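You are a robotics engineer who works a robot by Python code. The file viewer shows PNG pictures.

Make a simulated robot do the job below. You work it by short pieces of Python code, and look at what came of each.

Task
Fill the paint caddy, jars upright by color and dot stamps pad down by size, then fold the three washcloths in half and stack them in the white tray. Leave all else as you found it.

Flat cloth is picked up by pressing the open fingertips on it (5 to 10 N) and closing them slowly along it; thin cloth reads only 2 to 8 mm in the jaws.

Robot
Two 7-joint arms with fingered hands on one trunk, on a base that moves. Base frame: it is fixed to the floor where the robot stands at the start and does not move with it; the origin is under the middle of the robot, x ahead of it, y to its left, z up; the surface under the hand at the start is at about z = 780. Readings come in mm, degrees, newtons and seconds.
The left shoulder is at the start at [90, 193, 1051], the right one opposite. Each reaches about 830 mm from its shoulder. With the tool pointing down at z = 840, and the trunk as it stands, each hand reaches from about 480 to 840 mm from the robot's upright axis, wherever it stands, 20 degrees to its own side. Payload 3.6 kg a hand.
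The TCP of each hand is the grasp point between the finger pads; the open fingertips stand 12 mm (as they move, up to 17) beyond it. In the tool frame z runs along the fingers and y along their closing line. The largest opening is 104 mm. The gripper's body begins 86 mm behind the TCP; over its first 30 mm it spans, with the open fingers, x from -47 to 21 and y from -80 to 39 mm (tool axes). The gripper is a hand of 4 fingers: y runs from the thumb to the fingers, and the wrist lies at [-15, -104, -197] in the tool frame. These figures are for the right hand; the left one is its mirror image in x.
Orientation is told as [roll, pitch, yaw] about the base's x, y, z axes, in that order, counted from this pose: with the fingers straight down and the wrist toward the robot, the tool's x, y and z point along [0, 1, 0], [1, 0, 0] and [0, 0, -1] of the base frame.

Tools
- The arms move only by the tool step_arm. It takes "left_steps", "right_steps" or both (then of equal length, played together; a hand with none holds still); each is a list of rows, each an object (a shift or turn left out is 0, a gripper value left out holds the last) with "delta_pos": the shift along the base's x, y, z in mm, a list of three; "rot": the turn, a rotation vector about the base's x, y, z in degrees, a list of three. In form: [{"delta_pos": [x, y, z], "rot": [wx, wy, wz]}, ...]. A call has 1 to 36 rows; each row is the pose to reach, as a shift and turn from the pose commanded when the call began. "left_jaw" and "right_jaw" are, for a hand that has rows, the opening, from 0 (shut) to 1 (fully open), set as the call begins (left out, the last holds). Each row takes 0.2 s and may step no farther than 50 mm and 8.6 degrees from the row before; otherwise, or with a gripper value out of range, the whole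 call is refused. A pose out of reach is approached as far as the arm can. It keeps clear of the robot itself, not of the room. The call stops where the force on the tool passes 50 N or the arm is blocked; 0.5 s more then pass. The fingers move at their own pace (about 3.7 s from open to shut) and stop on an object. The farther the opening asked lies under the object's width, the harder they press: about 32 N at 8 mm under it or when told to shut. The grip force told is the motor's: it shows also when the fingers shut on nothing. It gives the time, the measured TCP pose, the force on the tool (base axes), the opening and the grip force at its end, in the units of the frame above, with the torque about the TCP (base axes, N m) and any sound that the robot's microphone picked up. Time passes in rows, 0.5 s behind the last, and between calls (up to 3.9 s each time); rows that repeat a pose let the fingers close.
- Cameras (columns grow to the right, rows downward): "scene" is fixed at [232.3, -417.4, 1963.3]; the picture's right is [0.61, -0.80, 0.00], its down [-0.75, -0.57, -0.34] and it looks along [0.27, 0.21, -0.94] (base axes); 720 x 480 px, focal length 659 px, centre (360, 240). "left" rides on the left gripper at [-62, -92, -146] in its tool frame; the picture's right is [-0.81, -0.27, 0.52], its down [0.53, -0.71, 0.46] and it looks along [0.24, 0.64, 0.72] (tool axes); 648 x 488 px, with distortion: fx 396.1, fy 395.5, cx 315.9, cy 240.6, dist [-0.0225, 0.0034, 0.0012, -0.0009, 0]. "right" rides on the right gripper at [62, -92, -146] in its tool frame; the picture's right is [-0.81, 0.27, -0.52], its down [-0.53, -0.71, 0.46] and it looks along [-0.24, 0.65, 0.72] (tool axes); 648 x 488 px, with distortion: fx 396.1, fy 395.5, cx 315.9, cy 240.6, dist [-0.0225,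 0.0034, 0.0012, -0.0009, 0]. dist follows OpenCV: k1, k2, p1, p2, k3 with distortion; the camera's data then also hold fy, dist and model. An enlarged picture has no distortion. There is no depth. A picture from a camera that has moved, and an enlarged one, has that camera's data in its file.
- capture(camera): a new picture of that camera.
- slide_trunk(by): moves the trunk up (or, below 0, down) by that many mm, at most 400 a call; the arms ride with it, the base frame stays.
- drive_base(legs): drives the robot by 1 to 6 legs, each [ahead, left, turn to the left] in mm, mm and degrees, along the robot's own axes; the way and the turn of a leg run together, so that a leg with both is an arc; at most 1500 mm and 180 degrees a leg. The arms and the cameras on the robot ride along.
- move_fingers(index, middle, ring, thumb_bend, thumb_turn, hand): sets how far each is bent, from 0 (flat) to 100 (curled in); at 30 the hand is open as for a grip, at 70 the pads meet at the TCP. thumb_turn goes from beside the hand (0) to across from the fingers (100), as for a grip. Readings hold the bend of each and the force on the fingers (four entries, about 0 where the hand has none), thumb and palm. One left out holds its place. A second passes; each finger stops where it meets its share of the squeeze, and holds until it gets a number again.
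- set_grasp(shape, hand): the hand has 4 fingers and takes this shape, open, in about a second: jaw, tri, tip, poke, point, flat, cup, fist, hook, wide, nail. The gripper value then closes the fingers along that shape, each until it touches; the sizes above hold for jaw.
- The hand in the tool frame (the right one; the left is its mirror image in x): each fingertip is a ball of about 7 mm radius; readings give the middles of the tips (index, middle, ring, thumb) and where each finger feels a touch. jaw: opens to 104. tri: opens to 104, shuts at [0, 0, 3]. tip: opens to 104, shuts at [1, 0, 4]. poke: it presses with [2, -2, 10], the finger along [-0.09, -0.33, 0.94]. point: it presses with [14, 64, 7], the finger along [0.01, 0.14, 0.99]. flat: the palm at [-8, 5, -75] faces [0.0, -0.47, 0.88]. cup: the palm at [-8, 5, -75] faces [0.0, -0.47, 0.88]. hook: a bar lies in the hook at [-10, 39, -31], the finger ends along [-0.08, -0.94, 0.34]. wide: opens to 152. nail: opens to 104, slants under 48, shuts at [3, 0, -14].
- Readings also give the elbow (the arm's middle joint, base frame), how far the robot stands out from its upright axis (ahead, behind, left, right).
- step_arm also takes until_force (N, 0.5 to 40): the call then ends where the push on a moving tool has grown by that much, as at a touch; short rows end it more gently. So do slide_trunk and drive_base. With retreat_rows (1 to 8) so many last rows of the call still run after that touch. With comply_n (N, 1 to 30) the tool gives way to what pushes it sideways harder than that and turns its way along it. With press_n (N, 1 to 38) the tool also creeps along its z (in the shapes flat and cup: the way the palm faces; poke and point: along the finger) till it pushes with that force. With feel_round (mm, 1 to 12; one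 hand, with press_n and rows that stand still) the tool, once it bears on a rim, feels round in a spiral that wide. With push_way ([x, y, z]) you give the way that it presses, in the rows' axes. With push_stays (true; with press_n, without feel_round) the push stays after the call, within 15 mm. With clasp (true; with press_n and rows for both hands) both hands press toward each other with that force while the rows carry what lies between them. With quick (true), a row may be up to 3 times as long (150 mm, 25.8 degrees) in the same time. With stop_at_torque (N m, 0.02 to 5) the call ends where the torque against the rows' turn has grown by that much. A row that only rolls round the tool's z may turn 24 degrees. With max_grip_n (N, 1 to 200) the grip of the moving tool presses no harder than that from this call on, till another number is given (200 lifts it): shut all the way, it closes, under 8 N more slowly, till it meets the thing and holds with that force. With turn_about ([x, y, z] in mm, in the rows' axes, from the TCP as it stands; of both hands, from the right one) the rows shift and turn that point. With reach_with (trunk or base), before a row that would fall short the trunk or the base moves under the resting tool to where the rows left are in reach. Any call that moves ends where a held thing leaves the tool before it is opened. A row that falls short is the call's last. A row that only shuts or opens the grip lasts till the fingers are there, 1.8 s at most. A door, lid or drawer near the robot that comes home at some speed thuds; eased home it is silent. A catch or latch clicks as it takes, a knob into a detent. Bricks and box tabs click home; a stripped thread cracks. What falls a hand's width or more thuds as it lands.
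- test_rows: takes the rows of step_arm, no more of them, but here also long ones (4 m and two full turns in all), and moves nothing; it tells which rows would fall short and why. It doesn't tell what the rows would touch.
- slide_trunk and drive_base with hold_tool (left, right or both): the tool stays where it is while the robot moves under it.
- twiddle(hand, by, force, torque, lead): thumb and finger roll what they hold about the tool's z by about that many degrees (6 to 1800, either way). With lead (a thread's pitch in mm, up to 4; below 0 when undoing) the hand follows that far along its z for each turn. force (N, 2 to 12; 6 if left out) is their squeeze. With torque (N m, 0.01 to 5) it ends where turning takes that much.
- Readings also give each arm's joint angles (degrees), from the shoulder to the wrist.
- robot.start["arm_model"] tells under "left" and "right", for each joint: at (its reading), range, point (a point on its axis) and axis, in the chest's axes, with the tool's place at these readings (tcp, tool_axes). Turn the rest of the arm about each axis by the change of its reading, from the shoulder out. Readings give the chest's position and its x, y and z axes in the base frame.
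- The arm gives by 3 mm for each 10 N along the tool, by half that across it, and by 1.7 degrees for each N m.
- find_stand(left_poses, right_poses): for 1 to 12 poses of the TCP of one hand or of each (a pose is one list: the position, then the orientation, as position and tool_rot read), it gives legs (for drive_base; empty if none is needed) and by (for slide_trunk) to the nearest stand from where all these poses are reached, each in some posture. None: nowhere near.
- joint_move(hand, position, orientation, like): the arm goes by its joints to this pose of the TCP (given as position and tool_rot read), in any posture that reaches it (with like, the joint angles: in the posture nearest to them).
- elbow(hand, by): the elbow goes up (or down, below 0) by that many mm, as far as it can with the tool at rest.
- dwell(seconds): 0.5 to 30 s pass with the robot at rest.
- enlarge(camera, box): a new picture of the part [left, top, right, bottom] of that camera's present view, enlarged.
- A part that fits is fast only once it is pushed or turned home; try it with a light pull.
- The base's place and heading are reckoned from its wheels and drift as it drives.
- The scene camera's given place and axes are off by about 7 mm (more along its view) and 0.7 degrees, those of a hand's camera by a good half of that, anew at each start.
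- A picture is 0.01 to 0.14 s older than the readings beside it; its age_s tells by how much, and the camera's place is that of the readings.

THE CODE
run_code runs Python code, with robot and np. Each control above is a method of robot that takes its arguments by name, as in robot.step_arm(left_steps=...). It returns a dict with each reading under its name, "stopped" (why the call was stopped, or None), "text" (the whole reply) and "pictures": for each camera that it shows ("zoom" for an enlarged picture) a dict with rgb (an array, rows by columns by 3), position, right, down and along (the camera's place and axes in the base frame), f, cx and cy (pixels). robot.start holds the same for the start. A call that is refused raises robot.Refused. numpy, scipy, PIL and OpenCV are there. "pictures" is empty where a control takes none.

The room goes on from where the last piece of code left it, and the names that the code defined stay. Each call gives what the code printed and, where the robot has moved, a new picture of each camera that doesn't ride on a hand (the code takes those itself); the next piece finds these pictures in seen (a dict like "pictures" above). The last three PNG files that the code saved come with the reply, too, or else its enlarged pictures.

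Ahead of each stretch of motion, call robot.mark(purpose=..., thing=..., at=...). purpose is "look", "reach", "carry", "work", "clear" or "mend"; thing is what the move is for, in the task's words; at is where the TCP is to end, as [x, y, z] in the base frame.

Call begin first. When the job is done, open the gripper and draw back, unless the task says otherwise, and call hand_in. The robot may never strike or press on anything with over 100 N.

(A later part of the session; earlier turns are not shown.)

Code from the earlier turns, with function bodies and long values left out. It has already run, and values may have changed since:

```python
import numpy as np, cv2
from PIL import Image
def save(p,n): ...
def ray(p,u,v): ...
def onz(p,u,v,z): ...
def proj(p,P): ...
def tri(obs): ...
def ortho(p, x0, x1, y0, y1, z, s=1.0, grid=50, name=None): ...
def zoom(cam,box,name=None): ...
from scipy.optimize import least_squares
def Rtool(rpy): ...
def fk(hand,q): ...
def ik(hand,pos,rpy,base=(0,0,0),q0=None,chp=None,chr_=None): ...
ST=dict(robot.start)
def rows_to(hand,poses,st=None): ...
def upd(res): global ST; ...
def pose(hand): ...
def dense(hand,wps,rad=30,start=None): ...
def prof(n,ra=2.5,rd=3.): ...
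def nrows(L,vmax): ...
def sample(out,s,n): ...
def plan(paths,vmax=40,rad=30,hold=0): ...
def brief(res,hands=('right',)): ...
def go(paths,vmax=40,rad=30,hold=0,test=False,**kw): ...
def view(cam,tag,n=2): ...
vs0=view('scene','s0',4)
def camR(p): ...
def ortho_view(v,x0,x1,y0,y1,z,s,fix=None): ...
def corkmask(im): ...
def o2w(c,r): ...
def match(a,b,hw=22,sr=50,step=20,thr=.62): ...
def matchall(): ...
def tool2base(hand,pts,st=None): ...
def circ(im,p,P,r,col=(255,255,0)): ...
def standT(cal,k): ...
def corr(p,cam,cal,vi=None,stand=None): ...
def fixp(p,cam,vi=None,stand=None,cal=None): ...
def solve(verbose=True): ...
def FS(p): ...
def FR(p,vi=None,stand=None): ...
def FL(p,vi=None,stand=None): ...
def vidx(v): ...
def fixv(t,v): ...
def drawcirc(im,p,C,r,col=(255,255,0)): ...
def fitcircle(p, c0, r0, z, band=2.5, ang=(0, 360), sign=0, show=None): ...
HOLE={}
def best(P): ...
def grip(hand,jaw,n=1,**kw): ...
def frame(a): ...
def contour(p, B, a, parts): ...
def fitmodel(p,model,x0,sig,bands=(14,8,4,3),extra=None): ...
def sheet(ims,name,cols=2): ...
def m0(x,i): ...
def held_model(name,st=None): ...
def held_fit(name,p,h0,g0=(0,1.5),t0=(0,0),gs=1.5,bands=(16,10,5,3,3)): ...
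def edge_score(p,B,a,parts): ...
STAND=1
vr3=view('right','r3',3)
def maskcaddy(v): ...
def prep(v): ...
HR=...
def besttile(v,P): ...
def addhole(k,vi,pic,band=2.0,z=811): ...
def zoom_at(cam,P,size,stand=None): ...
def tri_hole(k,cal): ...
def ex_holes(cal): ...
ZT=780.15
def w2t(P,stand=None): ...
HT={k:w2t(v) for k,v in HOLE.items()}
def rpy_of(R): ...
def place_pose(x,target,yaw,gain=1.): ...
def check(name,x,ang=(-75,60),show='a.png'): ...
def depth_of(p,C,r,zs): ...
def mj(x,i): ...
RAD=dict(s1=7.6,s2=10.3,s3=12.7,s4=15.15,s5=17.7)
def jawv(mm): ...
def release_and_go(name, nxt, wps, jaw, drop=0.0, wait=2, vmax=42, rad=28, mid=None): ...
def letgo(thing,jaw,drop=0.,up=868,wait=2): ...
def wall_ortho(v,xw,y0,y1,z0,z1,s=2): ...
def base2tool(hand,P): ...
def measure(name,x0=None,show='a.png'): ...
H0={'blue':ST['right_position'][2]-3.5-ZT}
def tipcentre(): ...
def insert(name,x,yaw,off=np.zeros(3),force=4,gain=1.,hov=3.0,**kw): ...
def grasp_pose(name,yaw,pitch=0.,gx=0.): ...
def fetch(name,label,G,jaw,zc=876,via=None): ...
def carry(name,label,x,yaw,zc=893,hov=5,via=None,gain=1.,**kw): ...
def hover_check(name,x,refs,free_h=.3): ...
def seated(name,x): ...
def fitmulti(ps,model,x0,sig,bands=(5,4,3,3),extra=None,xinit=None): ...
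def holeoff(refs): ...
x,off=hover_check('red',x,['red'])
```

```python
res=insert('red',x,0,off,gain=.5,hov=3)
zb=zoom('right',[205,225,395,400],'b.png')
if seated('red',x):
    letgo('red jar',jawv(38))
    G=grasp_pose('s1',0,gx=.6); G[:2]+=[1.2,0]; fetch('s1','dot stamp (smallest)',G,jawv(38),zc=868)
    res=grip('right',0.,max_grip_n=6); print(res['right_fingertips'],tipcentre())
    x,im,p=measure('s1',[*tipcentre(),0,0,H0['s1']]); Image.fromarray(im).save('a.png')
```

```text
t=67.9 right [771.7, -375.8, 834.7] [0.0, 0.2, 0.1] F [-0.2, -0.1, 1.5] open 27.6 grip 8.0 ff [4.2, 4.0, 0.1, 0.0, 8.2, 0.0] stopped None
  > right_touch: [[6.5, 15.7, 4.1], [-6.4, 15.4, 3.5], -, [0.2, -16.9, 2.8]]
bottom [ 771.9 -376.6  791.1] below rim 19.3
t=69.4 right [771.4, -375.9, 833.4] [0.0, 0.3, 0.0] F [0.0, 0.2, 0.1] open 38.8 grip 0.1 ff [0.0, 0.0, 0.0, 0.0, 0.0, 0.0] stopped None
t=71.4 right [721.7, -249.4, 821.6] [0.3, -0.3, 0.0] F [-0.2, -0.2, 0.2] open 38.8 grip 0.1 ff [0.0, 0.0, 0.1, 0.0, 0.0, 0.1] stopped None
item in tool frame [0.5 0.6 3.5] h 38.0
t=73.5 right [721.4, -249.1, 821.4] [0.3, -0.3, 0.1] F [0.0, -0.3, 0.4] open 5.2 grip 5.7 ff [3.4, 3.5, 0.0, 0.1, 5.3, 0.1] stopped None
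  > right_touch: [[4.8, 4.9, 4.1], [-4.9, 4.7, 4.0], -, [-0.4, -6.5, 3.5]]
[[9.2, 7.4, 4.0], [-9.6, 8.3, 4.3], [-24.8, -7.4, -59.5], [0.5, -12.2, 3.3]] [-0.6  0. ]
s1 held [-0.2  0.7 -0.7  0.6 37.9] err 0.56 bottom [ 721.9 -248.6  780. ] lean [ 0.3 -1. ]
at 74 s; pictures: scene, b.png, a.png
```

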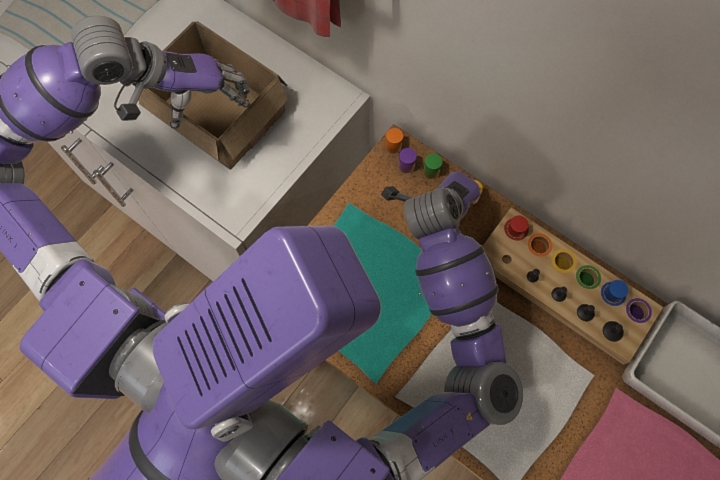

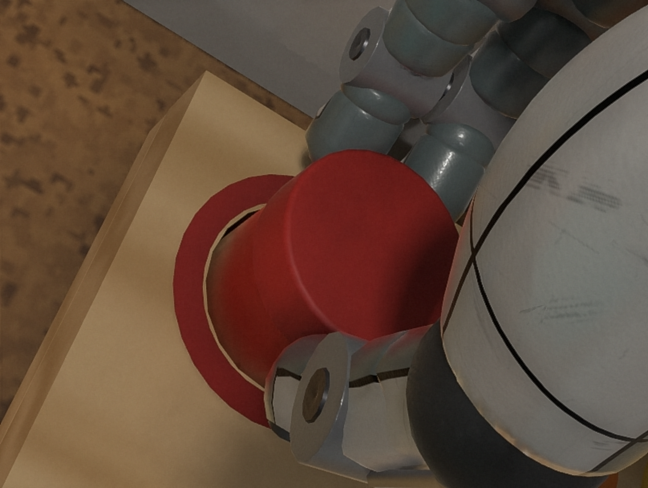

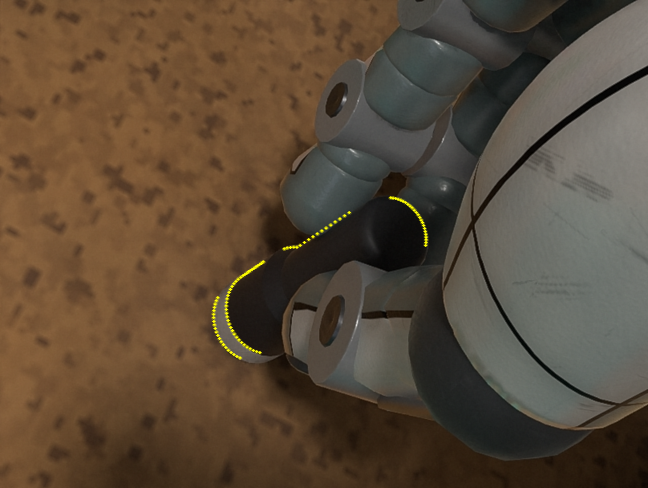

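```python
carry('s1','dot stamp (smallest)',x,0,zc=876,gain=.5)
x,off=hover_check('s1',x,[])
```

```text
t=75.6 right [709.6, -395.5, 856.5] [-0.7, 0.0, -0.3] F [-0.1, 0.0, 0.0] open 5.2 grip 6.1 ff [3.3, 3.5, 0.1, 0.0, 5.3, 0.0] stopped None
  > right_touch: [[5.7, 5.2, 4.8], [-5.1, 5.1, 4.0], -, [0.2, -5.7, 3.6]]
s1 tips [-0.6  0. ] held [-0.3  0.7 -1.2  0.8 37.8] score 0.318 err 0.62 miss [-0.9 -0.5  5.1] lean [ 0.8 -0.5]
at 76 s; pictures: scene, a.png
```

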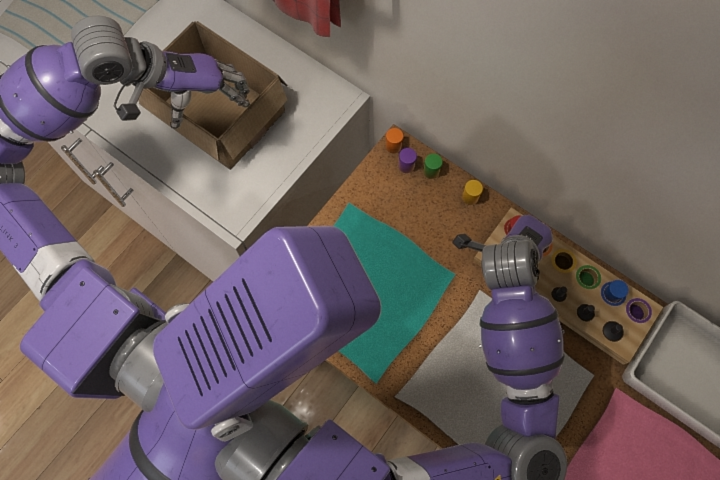

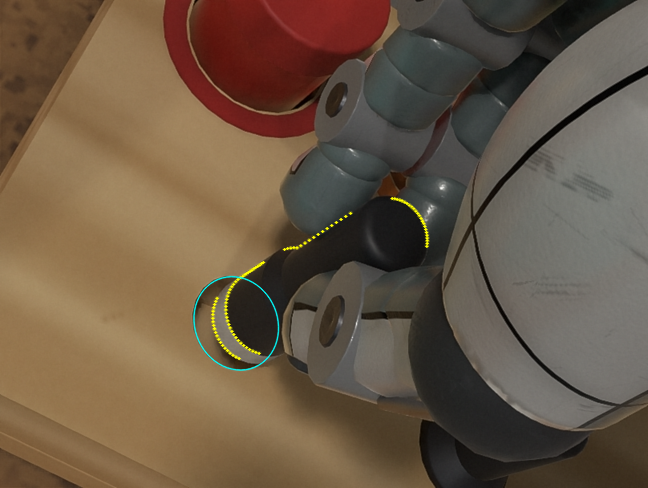

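```python
def lean0():
    a=Rtool(ST['right_tool_rot']).T@[0,0,1.]; return np.degrees(np.arctan(a[:2]/-a[2]))
res=insert('s1',x,0,off,gain=.5,hov=3)
zb=zoom('right',[205,225,395,400],'b.png')
if seated('s1',x):
    letgo('dot stamp (smallest)',jawv(22))
    G=grasp_pose('yellow',0,pitch=-5); fetch('yellow','yellow jar',G,jawv(41),zc=872)
    res=grip('right',jawv(20),max_grip_n=8); print(res['right_fingertips'],tipcentre())
    x,im,p=measure('yellow',[*tipcentre(),*lean0(),H0['yellow']]); Image.fromarray(im).save('a.png')
```

```text
t=77.3 right [710.6, -394.9, 832.8] [-0.4, -0.4, 0.2] F [0.1, 0.1, 0.2] open 5.2 grip 5.7 ff [3.3, 3.5, 0.1, 0.0, 5.3, 0.1] stopped None
  > right_touch: [[4.6, 5.2, 3.7], [-4.7, 4.5, 4.1], -, [-0.2, -6.0, 2.9]]
bottom [ 711.  -394.7  791.5] below rim 18.6
t=78.7 right [710.6, -394.8, 833.0] [-0.4, -0.4, 0.2] F [-0.2, -0.1, 0.2] open 22.4 grip 0.1 ff [0.0, 0.0, 0.0, 0.1, 0.0, 0.0] stopped None
t=80.7 right [784.9, -267.6, 823.0] [0.0, -4.9, 0.2] F [-0.1, -0.1, 0.2] open 40.9 grip 0.1 ff [0.0, 0.0, 0.1, 0.0, 0.1, 0.0] stopped None
item in tool frame [-0.   0.2  3.4] h 39.4
t=82.2 right [784.8, -267.9, 823.6] [0.0, -4.9, 0.2] F [-0.2, -0.1, 0.3] open 26.9 grip 5.5 ff [3.7, 2.6, 0.0, 0.1, 5.9, 0.0] stopped None
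  > right_touch: [[6.3, 15.4, 4.2], [-6.9, 15.2, 3.9], -, [0.7, -17.3, 3.1]]
[[9.8, 20.1, 3.7], [-7.9, 20.0, 4.0], [-25.3, -7.0, -61.2], [0.3, -22.2, 3.2]] [ 1.1 -0.2]
yellow held [ 0.6 -0.9  0.9  3.3 39.5] err 0.52 bottom [ 785.3 -267.9  780.6] lean [-1.6  0.9]
at 82 s; pictures: scene, b.png, a.png
```

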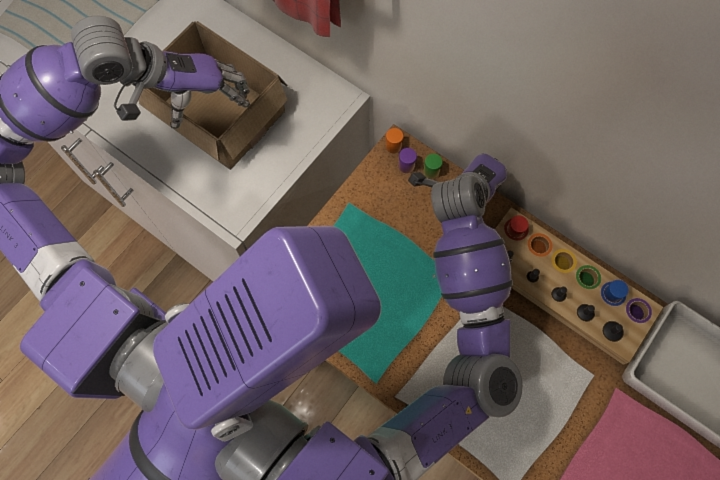

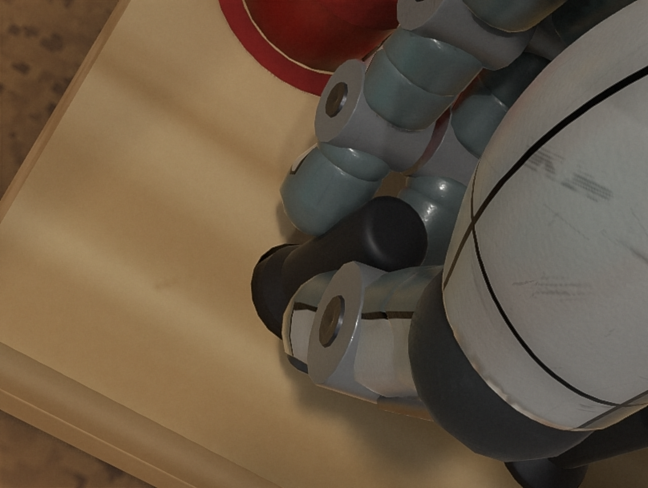

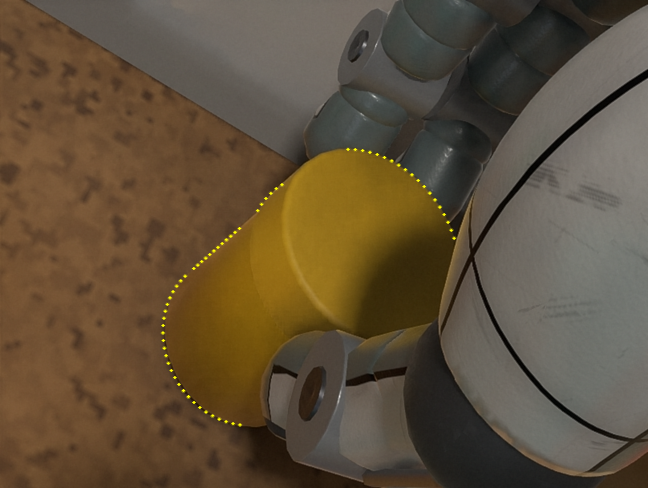

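```python
carry('yellow','yellow jar',x,0,zc=894,gain=.9)
x,off=hover_check('yellow',x,['yellow','orange'])
```

```text
t=84.7 right [772.6, -481.1, 858.8] [0.6, -3.4, -0.3] F [-0.2, 0.0, -0.2] open 27.3 grip 7.4 ff [4.1, 1.8, 0.0, 0.0, 6.3, 0.1] stopped None
  > right_touch: [[6.3, 16.0, 3.9], [-6.1, 15.1, 3.9], -, [0.4, -15.1, 2.0]]
  ref yellow [0.25, 0.14, 0.0] 23.08 0.048
  ref orange [0.26, 0.11, 0.0] 23.08 0.042
yellow tips [ 0.5 -0.2] held [ 0.9 -0.8  1.   1.9 39.6] score 0.331 err 0.56 miss [ 1.  -0.3  5.3] lean [-1.5  0.4]
at 85 s; pictures: scene, a.png
```

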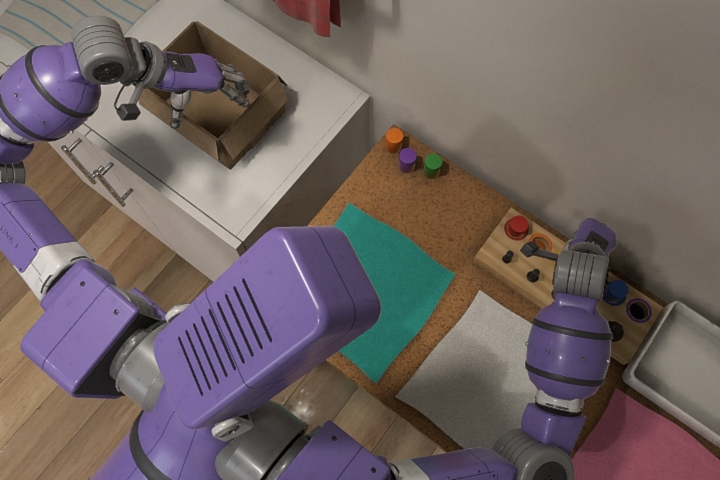

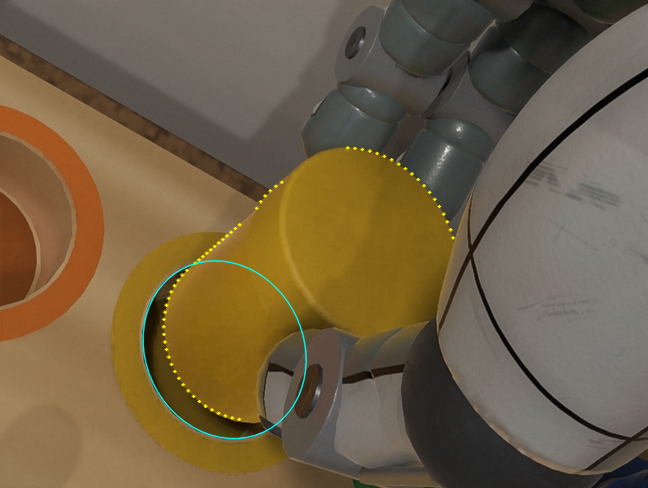

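```python
res=insert('yellow',x,0,off,gain=.9,hov=3)
zb=zoom('right',[205,225,395,400],'b.png')
if seated('yellow',x):
    letgo('yellow jar',jawv(40))
    G=grasp_pose('green',5,pitch=-5); G[0]-=.6; fetch('green','green jar',G,jawv(40),zc=872)
    res=grip('right',jawv(20),max_grip_n=8); print(res['right_fingertips'],tipcentre())
    x,im,p=measure('green',[*tipcentre(),*lean0(),H0['green']]); Image.fromarray(im).save('a.png')
```

```text
t=87.0 right [773.2, -480.3, 835.3] [1.2, -1.4, 0.2] F [0.0, -0.2, 1.1] open 29.0 grip 7.7 ff [4.9, 3.2, 0.1, 0.0, 7.3, 0.1] stopped stopped in row 7 (right hand): the force on the tool changed by as much as was asked; the commanded pose now lies on the row's line, as far along as the tool got
  > right_touch: [[6.1, 14.6, 4.0], [-5.8, 15.2, 3.1], -, [-0.1, -17.0, 3.3]]
bottom [ 772.2 -479.2  792.2] below rim 18.2
t=88.5 right [773.2, -480.3, 834.9] [1.2, -1.3, 0.2] F [0.1, -0.2, 0.2] open 40.9 grip 0.0 ff [0.0, 0.0, 0.1, 0.0, 0.1, 0.0] stopped None
t=91.3 right [782.8, -174.5, 823.1] [-0.1, -5.2, 4.7] F [0.0, 0.0, 0.1] open 41.3 grip 0.1 ff [0.1, 0.1, 0.1, 0.0, 0.0, 0.1] stopped None
item in tool frame [-0.4  1.5  3.5] h 39.6
t=92.6 right [782.8, -174.7, 823.3] [0.0, -5.2, 4.7] F [-0.1, 0.0, 0.4] open 28.3 grip 6.0 ff [3.1, 1.8, 0.0, 0.1, 4.7, 0.1] stopped None
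  > right_touch: [[7.8, 16.3, 4.2], [-6.3, 15.8, 2.6], -, [-0.3, -15.8, 3.3]]
[[8.9, 21.6, 3.5], [-8.9, 20.9, 3.9], [-25.3, -7.0, -59.9], [-0.8, -20.9, 3.6]] [0.8 1.1]
green held [ 0.4  0.3  0.4  4.3 39.6] err 0.5 bottom [ 784.  -174.5  780.3] lean [-1.   0.3]
at 93 s; pictures: scene, b.png, a.png
```

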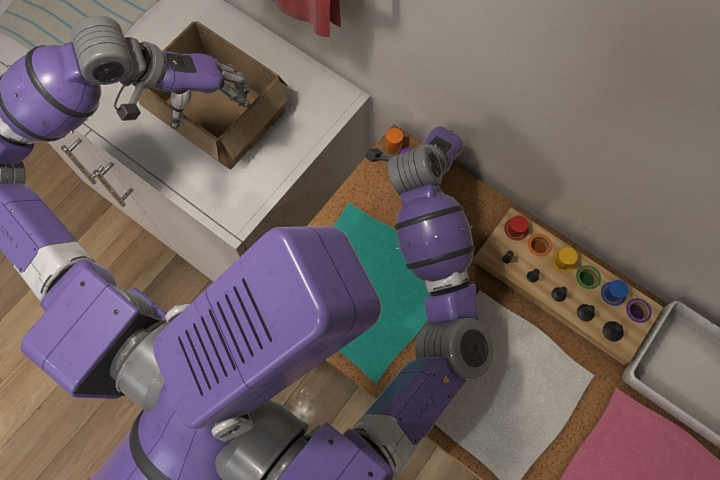

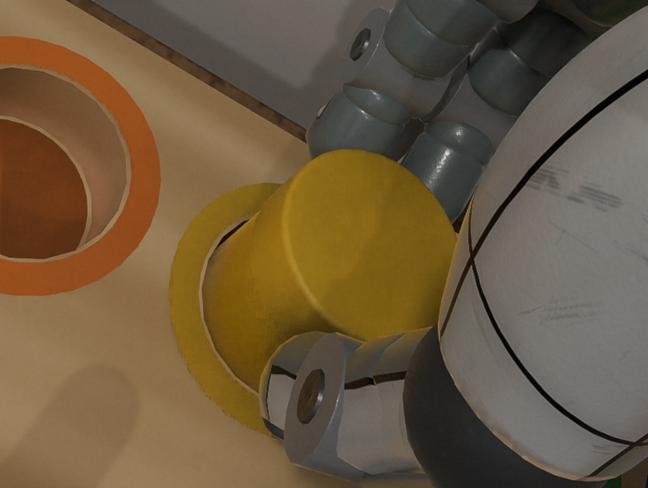

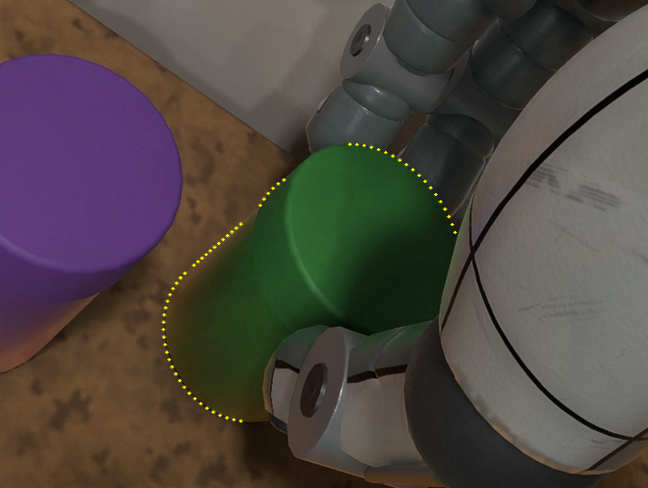

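```python
def insert(name,x,yaw,off=np.zeros(3),force=4,gain=1.,hov=3.0,**kw):
    depth=18 if name in RAD else 18.3
    P1=place_pose(x,HT[name]+off+[0,0,hov],yaw,gain); n=int(np.ceil((depth+hov+.5)/4.8))
    pp=[P1]+[P1-[0,0,(depth+hov+.5)*(i+1)/n,0,0,0] for i in range(n)]
    res=upd(robot.step_arm(right_steps=rows_to('right',pp),until_force=force,**kw)); brief(res)
    B,a,_=held_model(name)(x); print('bottom',B,'below rim',round(HT[name][2]-B[2],1)); return res
def seated(name,x): return HT[name][2]-held_model(name)(x)[0][2]>16
x[3]-=1.2
carry('green','green jar',x,0,zc=894,gain=.9)
x,off=hover_check('green',x,['green','orange'])
```

```text
t=95.9 right [771.9, -533.6, 858.1] [0.2, -2.8, 0.2] F [-0.2, 0.3, -0.3] open 28.3 grip 8.0 ff [4.2, 2.9, 0.0, 0.1, 6.8, 0.0] stopped None
  > right_touch: [[6.2, 16.6, 2.9], [-6.3, 17.4, 4.1], -, [-0.1, -14.7, 2.8]]
  ref green [0.31, 0.1, 0.0] 23.08 0.039
  ref orange [0.2, 0.11, 0.0] 23.08 0.045
green tips [0.6 1.1] held [ 0.6  0.5 -0.5  3.  39.8] score 0.322 err 0.54 miss [-0.1 -0.4  4.5] lean [ 0.2 -0.7]
at 96 s; pictures: scene, a.png
```

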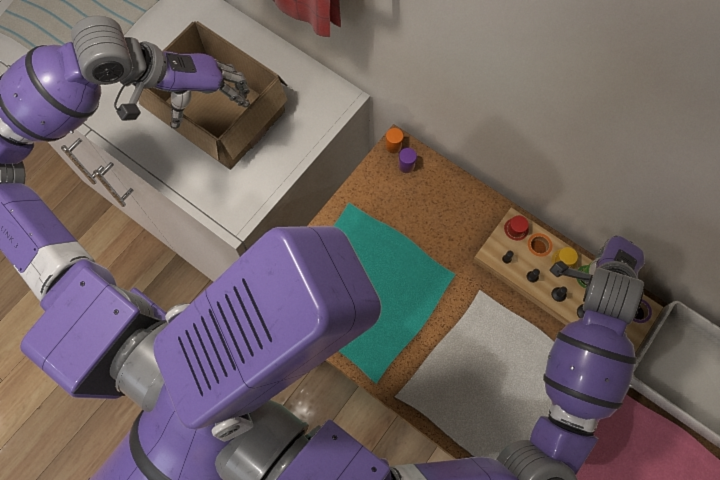

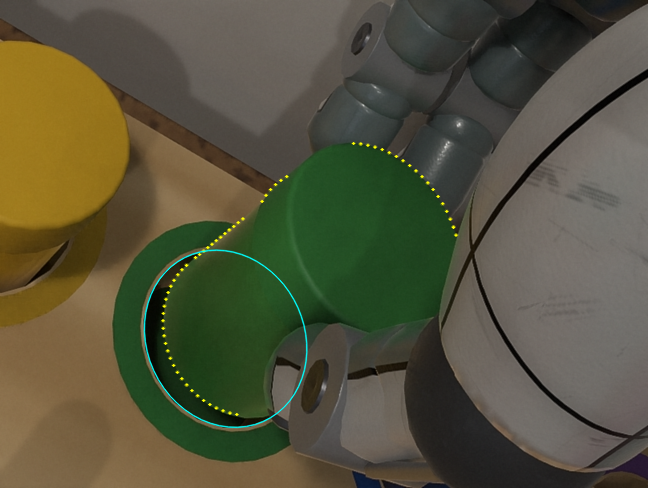

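```python
res=insert('green',x,0,off,gain=.9,hov=3)
zb=zoom('right',[205,225,395,400],'b.png')
if seated('green',x):
    letgo('green jar',jawv(40))
    G=grasp_pose('orange',12,pitch=-5); p=pose('right')
    t=robot.test_rows(**plan({'right':[np.r_[p[:2],872,p[3:]],np.r_[G[:2],872,G[3:]],G]},40,22))['text']; print(t)
    if 'every row' in t:
        fetch('orange','orange jar',G,jawv(40),zc=872)
        res=grip('right',jawv(20),max_grip_n=8); print(res['right_fingertips'],tipcentre())
        x,im,p=measure('orange',[*tipcentre(),*lean0(),H0['orange']]); Image.fromarray(im).save('a.png')
```

```text
t=97.5 right [772.3, -532.0, 835.6] [-0.1, -2.5, 0.2] F [-0.1, 0.1, 0.2] open 28.7 grip 8.5 ff [3.9, 3.6, 0.0, 0.1, 7.5, 0.0] stopped None
  > right_touch: [[7.3, 16.0, 3.4], [-5.5, 15.6, 2.9], -, [0.1, -15.7, 2.7]]
bottom [ 772.6 -531.2  792.4] below rim 18.0
t=98.9 right [772.1, -532.0, 835.4] [-0.1, -2.4, 0.2] F [-0.1, -0.1, 0.1] open 41.3 grip 0.0 ff [0.0, 0.0, 0.0, 0.1, 0.0, 0.0] stopped None
every row is in reach
right fingertips at the last pose, as now bent (base frame): [[808.0, -68.0, 822.0], [811.0, -84.0, 823.0], [776.0, -109.0, 879.0], [756.0, -88.0, 818.0]]
t=102.6 right [783.0, -81.6, 824.0] [-0.3, -5.1, 11.7] F [-0.1, -0.2, -0.1] open 41.3 grip 0.0 ff [0.0, 0.0, 0.1, 0.0, 0.0, 0.0] stopped None
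item in tool frame [-0.4  0.6  3.5] h 40.5
t=103.9 right [783.3, -81.9, 823.2] [-0.3, -5.0, 11.7] F [0.4, 0.2, 0.3] open 28.0 grip 8.2 ff [3.7, 3.3, 0.1, 0.0, 6.5, 0.0] stopped None
  > right_touch: [[6.7, 15.9, 3.5], [-7.0, 15.5, 3.3], -, [0.4, -15.6, 3.6]]
[[9.3, 20.8, 4.1], [-9.3, 20.0, 4.7], [-25.4, -7.1, -60.2], [0.8, -22.2, 2.8]] [0.9 0.1]
orange held [ 0.5  1.  -0.6  4.5 40.4] err 0.58 bottom [784.8 -81.  779.4] lean [-0.4 -0.3]
at 104 s; pictures: scene, b.png, a.png
```

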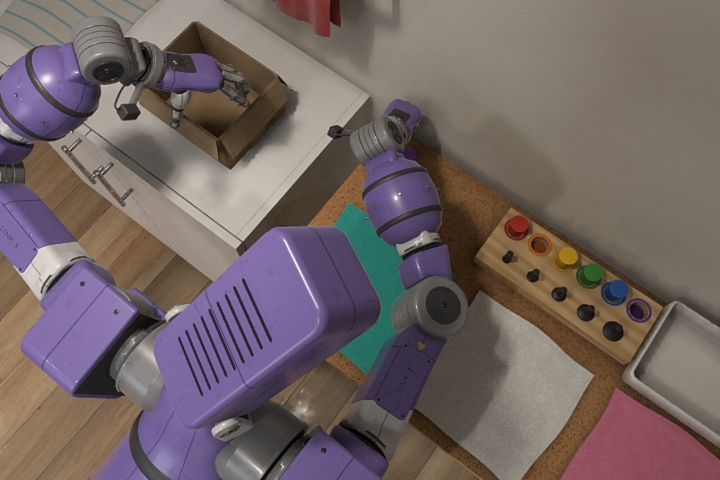

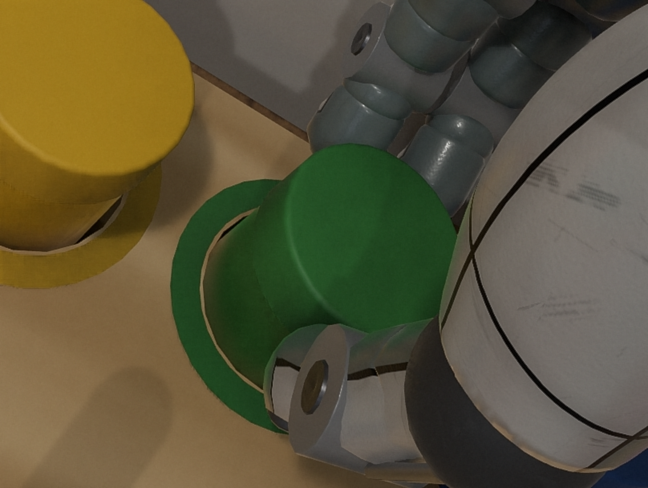

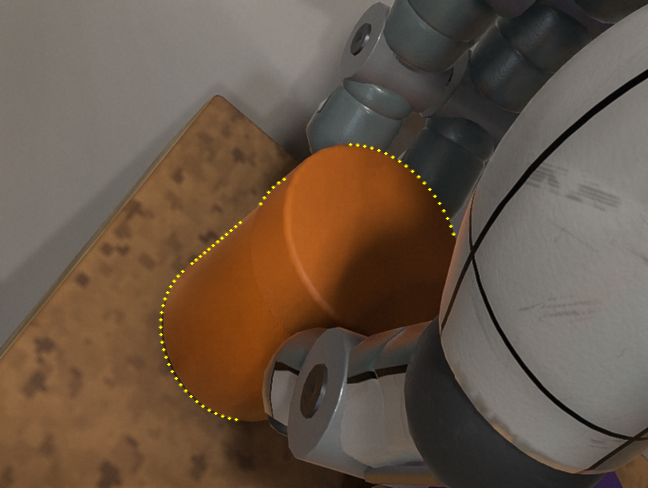

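```python
x[4]=H0['orange']=39.8; x[3]-=1.2
carry('orange','orange jar',x,0,zc=896,gain=.9)
x,off=hover_check('orange',x,['orange'])
```

```text
t=107.2 right [770.5, -429.5, 859.2] [-0.6, -3.1, 0.1] F [0.1, 0.0, -0.4] open 26.2 grip 7.7 ff [3.6, 3.7, 0.1, 0.0, 7.0, 0.1] stopped None
  > right_touch: [[7.3, 14.6, 4.7], [-7.1, 15.1, 3.0], -, [-1.4, -17.6, 3.8]]
  ref orange [0.29, 0.1, 0.0] 23.08 0.03
orange tips [ 0.3 -0.1] held [ 0.2 -0.8  0.8  3.1 39.9] score 0.326 err 0.63 miss [-1.9 -2.   5.4] lean [0.  1.4]
at 107 s; pictures: scene, a.png
```

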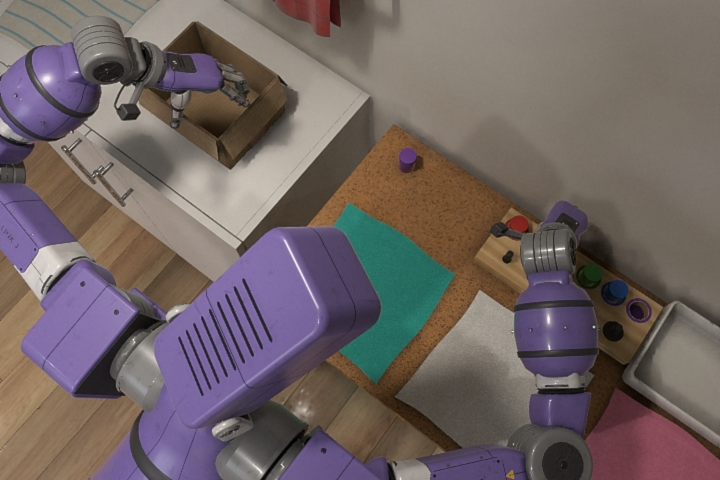

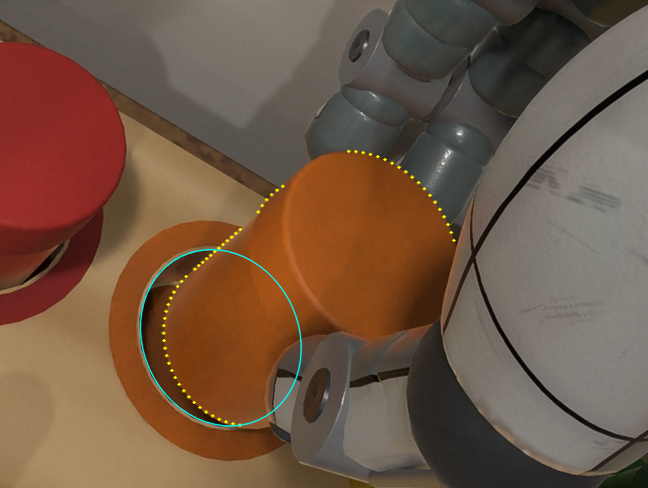

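```python
res=insert('orange',x,0,off+[-.3,-.5,0],gain=.7,hov=4)
zb=zoom('right',[205,225,395,400],'b.png')
if seated('orange',x):
    letgo('orange jar',jawv(40))
    G=grasp_pose('purple',8); fetch('purple','purple jar',G,jawv(40),zc=872)
    res=grip('right',jawv(20),max_grip_n=8); print(res['right_fingertips'],tipcentre())
    H0['purple']=tool2base('right',[0,1,3.5])[0][2]-ZT
    x,im,p=measure('purple',[*tipcentre(),*lean0(),H0['purple']]); Image.fromarray(im).save('a.png')
```

```text
t=108.7 right [772.8, -428.4, 835.7] [0.7, -2.4, 0.0] F [-0.3, 0.0, 1.2] open 26.6 grip 7.8 ff [3.6, 3.7, 0.0, 0.0, 7.3, 0.0] stopped None
  > right_touch: [[7.3, 15.5, 3.9], [-7.0, 15.1, 3.4], -, [-0.7, -17.6, 3.7]]
bottom [ 771.7 -428.2  792.3] below rim 18.1
t=110.2 right [772.7, -428.5, 834.6] [0.7, -2.3, 0.0] F [0.0, -0.2, 0.0] open 39.9 grip 0.0 ff [0.1, 0.0, 0.1, 0.0, 0.1, 0.0] stopped None
t=113.0 right [764.0, -128.2, 823.6] [-0.1, -0.1, 7.9] F [0.1, -0.1, -0.1] open 39.9 grip 0.0 ff [0.0, 0.0, 0.0, 0.0, 0.0, 0.1] stopped None
item in tool frame [-0.2  0.4  3.5] h 40.0
t=114.3 right [763.9, -128.5, 823.8] [-0.1, -0.1, 7.9] F [0.1, -0.2, 0.2] open 26.2 grip 8.1 ff [4.2, 2.9, 0.0, 0.1, 6.9, 0.1] stopped None
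  > right_touch: [[6.8, 17.0, 4.2], [-5.6, 15.5, 3.5], -, [-0.1, -16.5, 2.4]]
[[9.2, 19.9, 3.5], [-9.3, 20.0, 3.7], [-25.1, -6.8, -60.2], [-0.4, -22.6, 3.0]] [-0.2 -0.3]
purple held [ 0.5 -0.1  0.1 -0.6 40.2] err 0.52 bottom [ 764.3 -128.1  780.1] lean [-0.7  0.1]
at 114 s; pictures: scene, b.png, a.png
```

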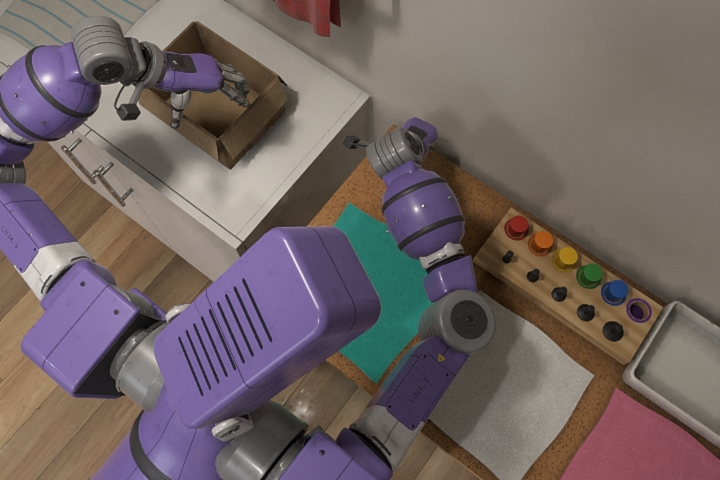

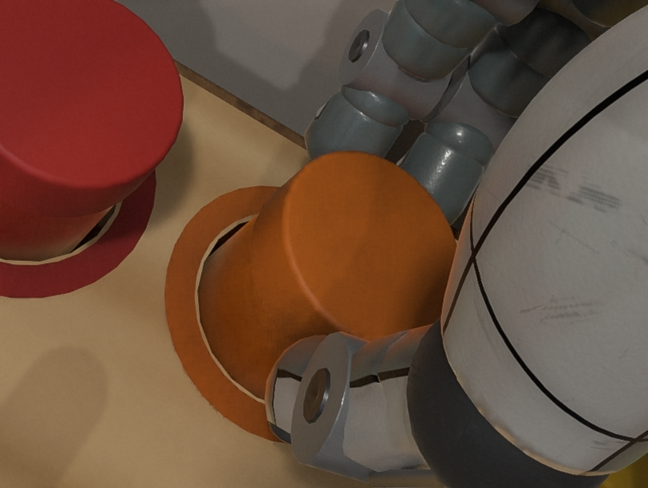

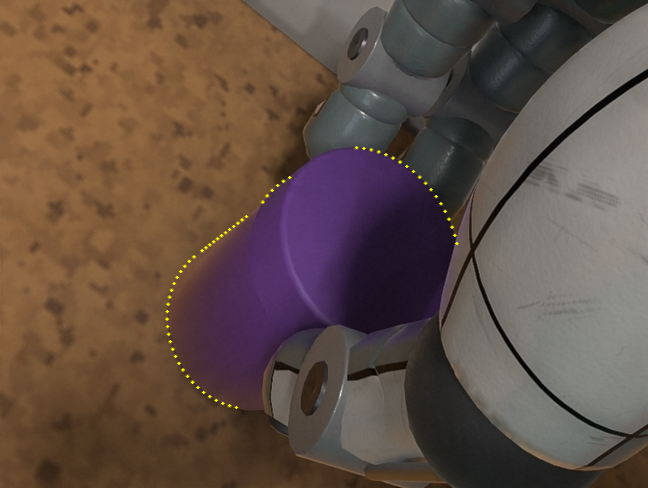

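```python
carry('purple','purple jar',x,-5,zc=895,gain=.5)
x,off=hover_check('purple',x,['purple'])
```

```text
t=118.4 right [772.6, -636.4, 858.9] [0.1, 0.0, -4.9] F [0.0, -0.2, -0.4] open 26.2 grip 8.2 ff [4.1, 2.9, 0.0, 0.0, 6.8, 0.1] stopped None
  > right_touch: [[7.3, 14.8, 4.0], [-6.4, 14.6, 5.0], -, [-0.7, -15.6, 2.7]]
  ref purple [0.45, -0.28, 0.0] 23.08 0.025
purple tips [-0.2 -0.3] held [ 0.2 -0.3  0.3 -0.9 40.2] score 0.331 err 0.48 miss [-0.6 -0.1  4.8] lean [-0.9  0.3]
at 118 s; pictures: scene, a.png
```

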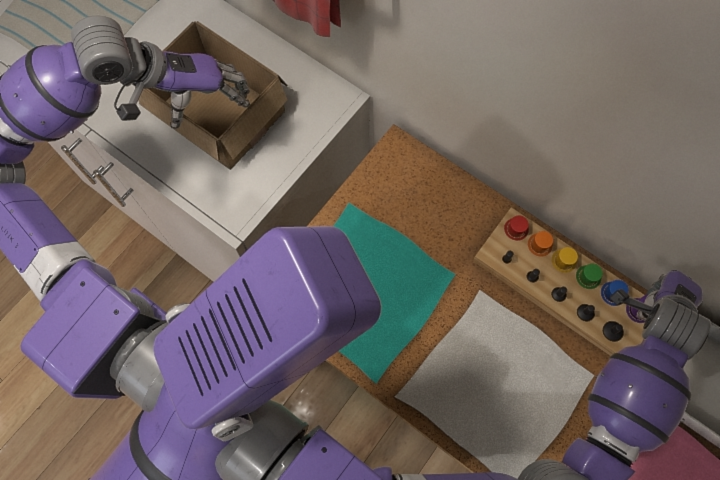

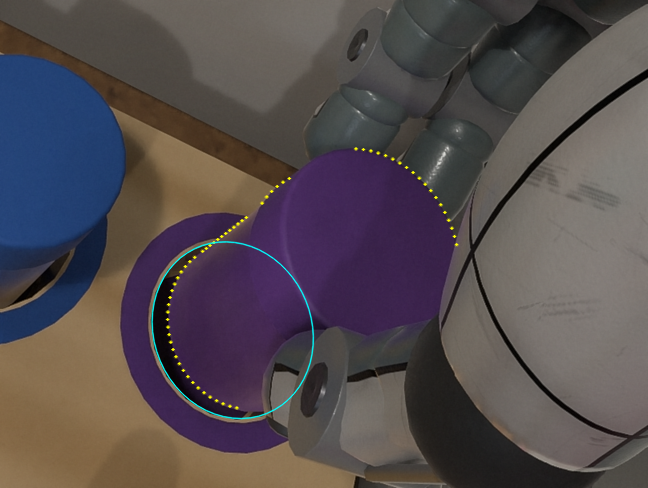

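```python
res=insert('purple',x,-5,off,gain=.5,hov=3)
if seated('purple',x): letgo('purple jar',jawv(40))
vr4=view('right','r4',2); save(vr4['full'],'a.png')
im,_=ortho_view(vs0,330,860,-930,-40,783,1.6,fix=fixv)
def gridon(im,x0,x1,y0,y1,s,grid=50):
    im=im.copy(); ov=im.copy(); H,W=im.shape[:2]
    for x in np.arange(np.ceil(x0/grid)*grid,x1,grid):
        r=int((x1-x)*s); cv2.line(ov,(0,r),(W,r),(255,255,255),1)
        for q in (im,ov): cv2.putText(q,str(int(x)),(2,r-2),0,.4,(255,255,0),1)
    for y in np.arange(np.ceil(y0/grid)*grid,y1,grid):
        c=int((y1-y)*s); cv2.line(ov,(c,0),(c,H),(255,255,255),1)
        for q in (im,ov): cv2.putText(q,str(int(y)),(c+2,10),0,.4,(255,255,0),1)
    return cv2.addWeighted(im,.75,ov,.25,0)
Image.fromarray(gridon(im,330,860,-930,-40,1.6)).save('b.png')
print(ST['text'])
```

```text
t=120.0 right [773.7, -636.8, 835.8] [0.1, 0.7, -4.9] F [-0.2, 0.3, 0.4] open 26.9 grip 8.2 ff [4.4, 2.8, 0.1, 0.1, 7.2, 0.0] stopped None
  > right_touch: [[7.7, 16.0, 3.7], [-5.7, 15.0, 3.9], -, [1.4, -15.8, 2.3]]
bottom [ 773.5 -636.7  792.1] below rim 18.3
t=121.3 right [773.6, -636.8, 835.5] [0.1, 0.7, -4.9] F [0.0, -0.2, 0.1] open 39.9 grip 0.1 ff [0.0, 0.0, 0.0, 0.0, 0.0, 0.0] stopped None
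time_s: 121.3
left_position: [541.3, 129.1, 1019.8]
left_tool_rot: [0.0, -0.1, -30.0]
left_ft_force: [0.2, -0.1, -0.4]
left_mean force: [0.18, 0.0, -0.25]
left_wrist_torque: [-0.02, 0.0, -0.01]
left_opening: 103.6
left_grip_force: 0.0
left_shape: jaw
left_bend: [30.0, 30.0, 30.0, 30.0, 97.0]
left_finger forces: [0.1, 0.0, 0.0, 0.1, 0.0, 0.0]
left_fingertips: [[-5.6, 58.1, 3.0], [11.2, 59.3, 3.6], [28.4, 60.1, -0.6], [-0.4, -59.3, 3.1]]
left_joint angles: [132.9, 86.6, -64.3, 114.5, 104.3, -82.7, 1.9]
left_elbow: [235.0, 302.0, 1067.0]
right_position: [773.6, -636.8, 835.5]
right_tool_rot: [0.1, 0.7, -4.9]
right_ft_force: [0.0, -0.2, 0.1]
right_mean force: [-0.14, -0.05, 0.28]
right_wrist_torque: [0.04, 0.01, 0.02]
right_opening: 39.9
right_grip_force: 0.1
right_shape: tri
right_bend: [54.0, 55.0, 96.0, 54.0, 100.0]
right_finger forces: [0.0, 0.0, 0.0, 0.0, 0.0, 0.0]
right_fingertips: [[9.2, 28.1, 3.6], [-9.4, 27.0, 4.3], [-25.7, -6.4, -56.9], [-0.2, -28.6, 3.4]]
right_joint angles: [108.8, 56.0, -63.5, 63.6, 69.9, -61.3, 10.7]
right_elbow: [383.0, -638.0, 1006.0]
right joints allow a turn about the tool's z of: [90.0, -40.0]
trunk travel left (down, up): [-278.0, 258.0]
robot x, y, heading: [100.3, -206.5, -0.0]
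stands out: [740.0, 290.0, 570.0, 520.0]
chest position: [175.3, -200.6, 1060.5]
chest axes: [[0.8153, -0.0009, -0.579], [0.0011, 1.0, 0.0], [0.579, -0.0006, 0.8153]]
at 121 s; pictures: scene, a.png, b.png
```

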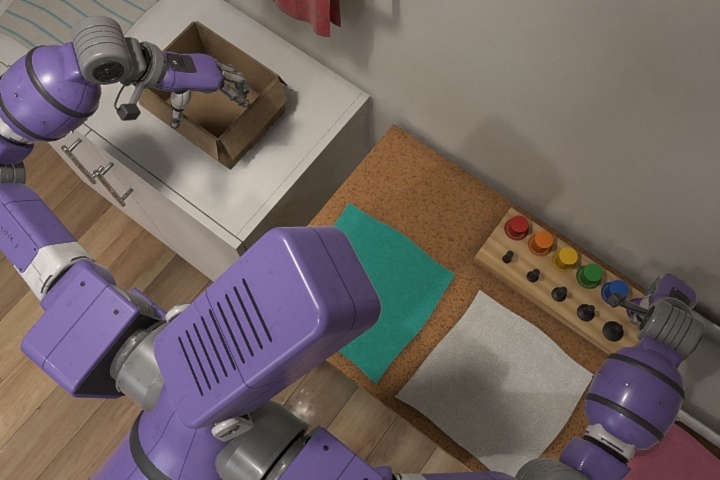

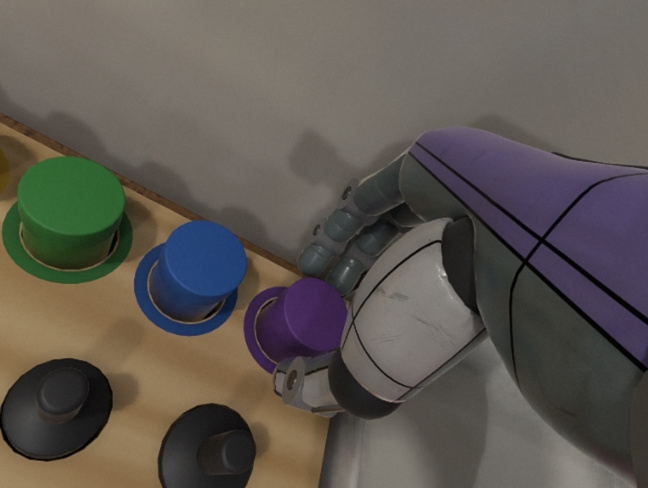

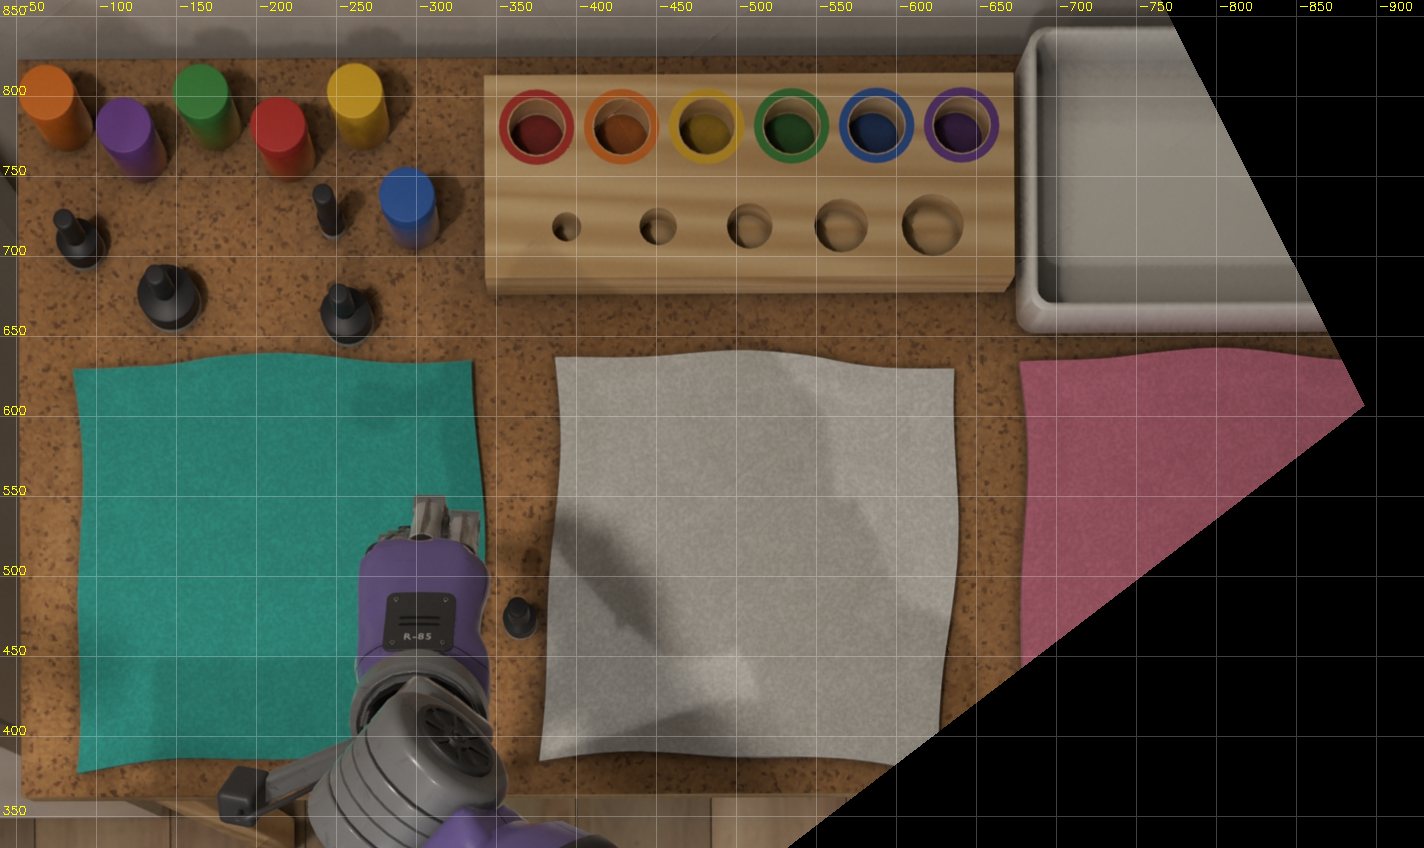

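```python
bx,by=100.3,-206.5+5.8
def t2(rel,yaw=0,half=92):
    L=[[541,129,1020,0,0,-30]];R=[[773,-637,900,0,0,-5]]
    for x_,z_,pt in rel:
        L.append([bx+x_,by+half,z_,0,pt,-yaw]); R.append([bx+x_,by-half,z_,0,pt,yaw])
    print(rel,yaw,robot.test_rows(left_steps=rows_to('left',L),right_steps=rows_to('right',R))['text'].split('\n')[:-2])
for x_ in (410,450,480,510):
    t2([(x_+40,900,0),(x_,830,0),(x_,790,0),(x_,950,0)])
t2([(510,900,0),(480,790,0),(480,950,0),(760,950,-20),(760,900,-20),(660,810,0)])
t2([(510,900,0),(480,790,0),(480,950,0),(760,950,-20),(760,900,-20),(660,810,0)],8)
zt1=zoom('scene',[610,290,720,390],'a.png')
zt2=zoom('right',[290,320,600,488],'b.png')
save(vr3['tiles'][8],'c.png')
```

```text
[(450, 900, 0), (410, 830, 0), (410, 790, 0), (410, 950, 0)] 0 ['left hand would fall short: row 3, 4, 5 (row 3: joint 4 at its end (1 is at the shoulder); short by 21.0 mm and 0.0 degrees; another posture of the arm reaches the last pose; with reach_with the robot looks for a place from which the rows are in reach)', 'right hand would fall short: row 3, 4, 5 (row 3: joint 4 at its end (1 is at the shoulder); short by 21.0 mm and 0.0 degrees; another posture of the arm reaches the last pose; with reach_with the robot looks for a place from which the rows are in reach)']
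[(490, 900, 0), (450, 830, 0), (450, 790, 0), (450, 950, 0)] 0 ['every row is in reach']
[(520, 900, 0), (480, 830, 0), (480, 790, 0), (480, 950, 0)] 0 ['every row is in reach']
[(550, 900, 0), (510, 830, 0), (510, 790, 0), (510, 950, 0)] 0 ['every row is in reach']
[(510, 900, 0), (480, 790, 0), (480, 950, 0), (760, 950, -20), (760, 900, -20), (660, 810, 0)] 0 ['every row is in reach']
[(510, 900, 0), (480, 790, 0), (480, 950, 0), (760, 950, -20), (760, 900, -20), (660, 810, 0)] 8 ['every row is in reach']
at 121 s; pictures: scene, a.png, b.png, c.png
```

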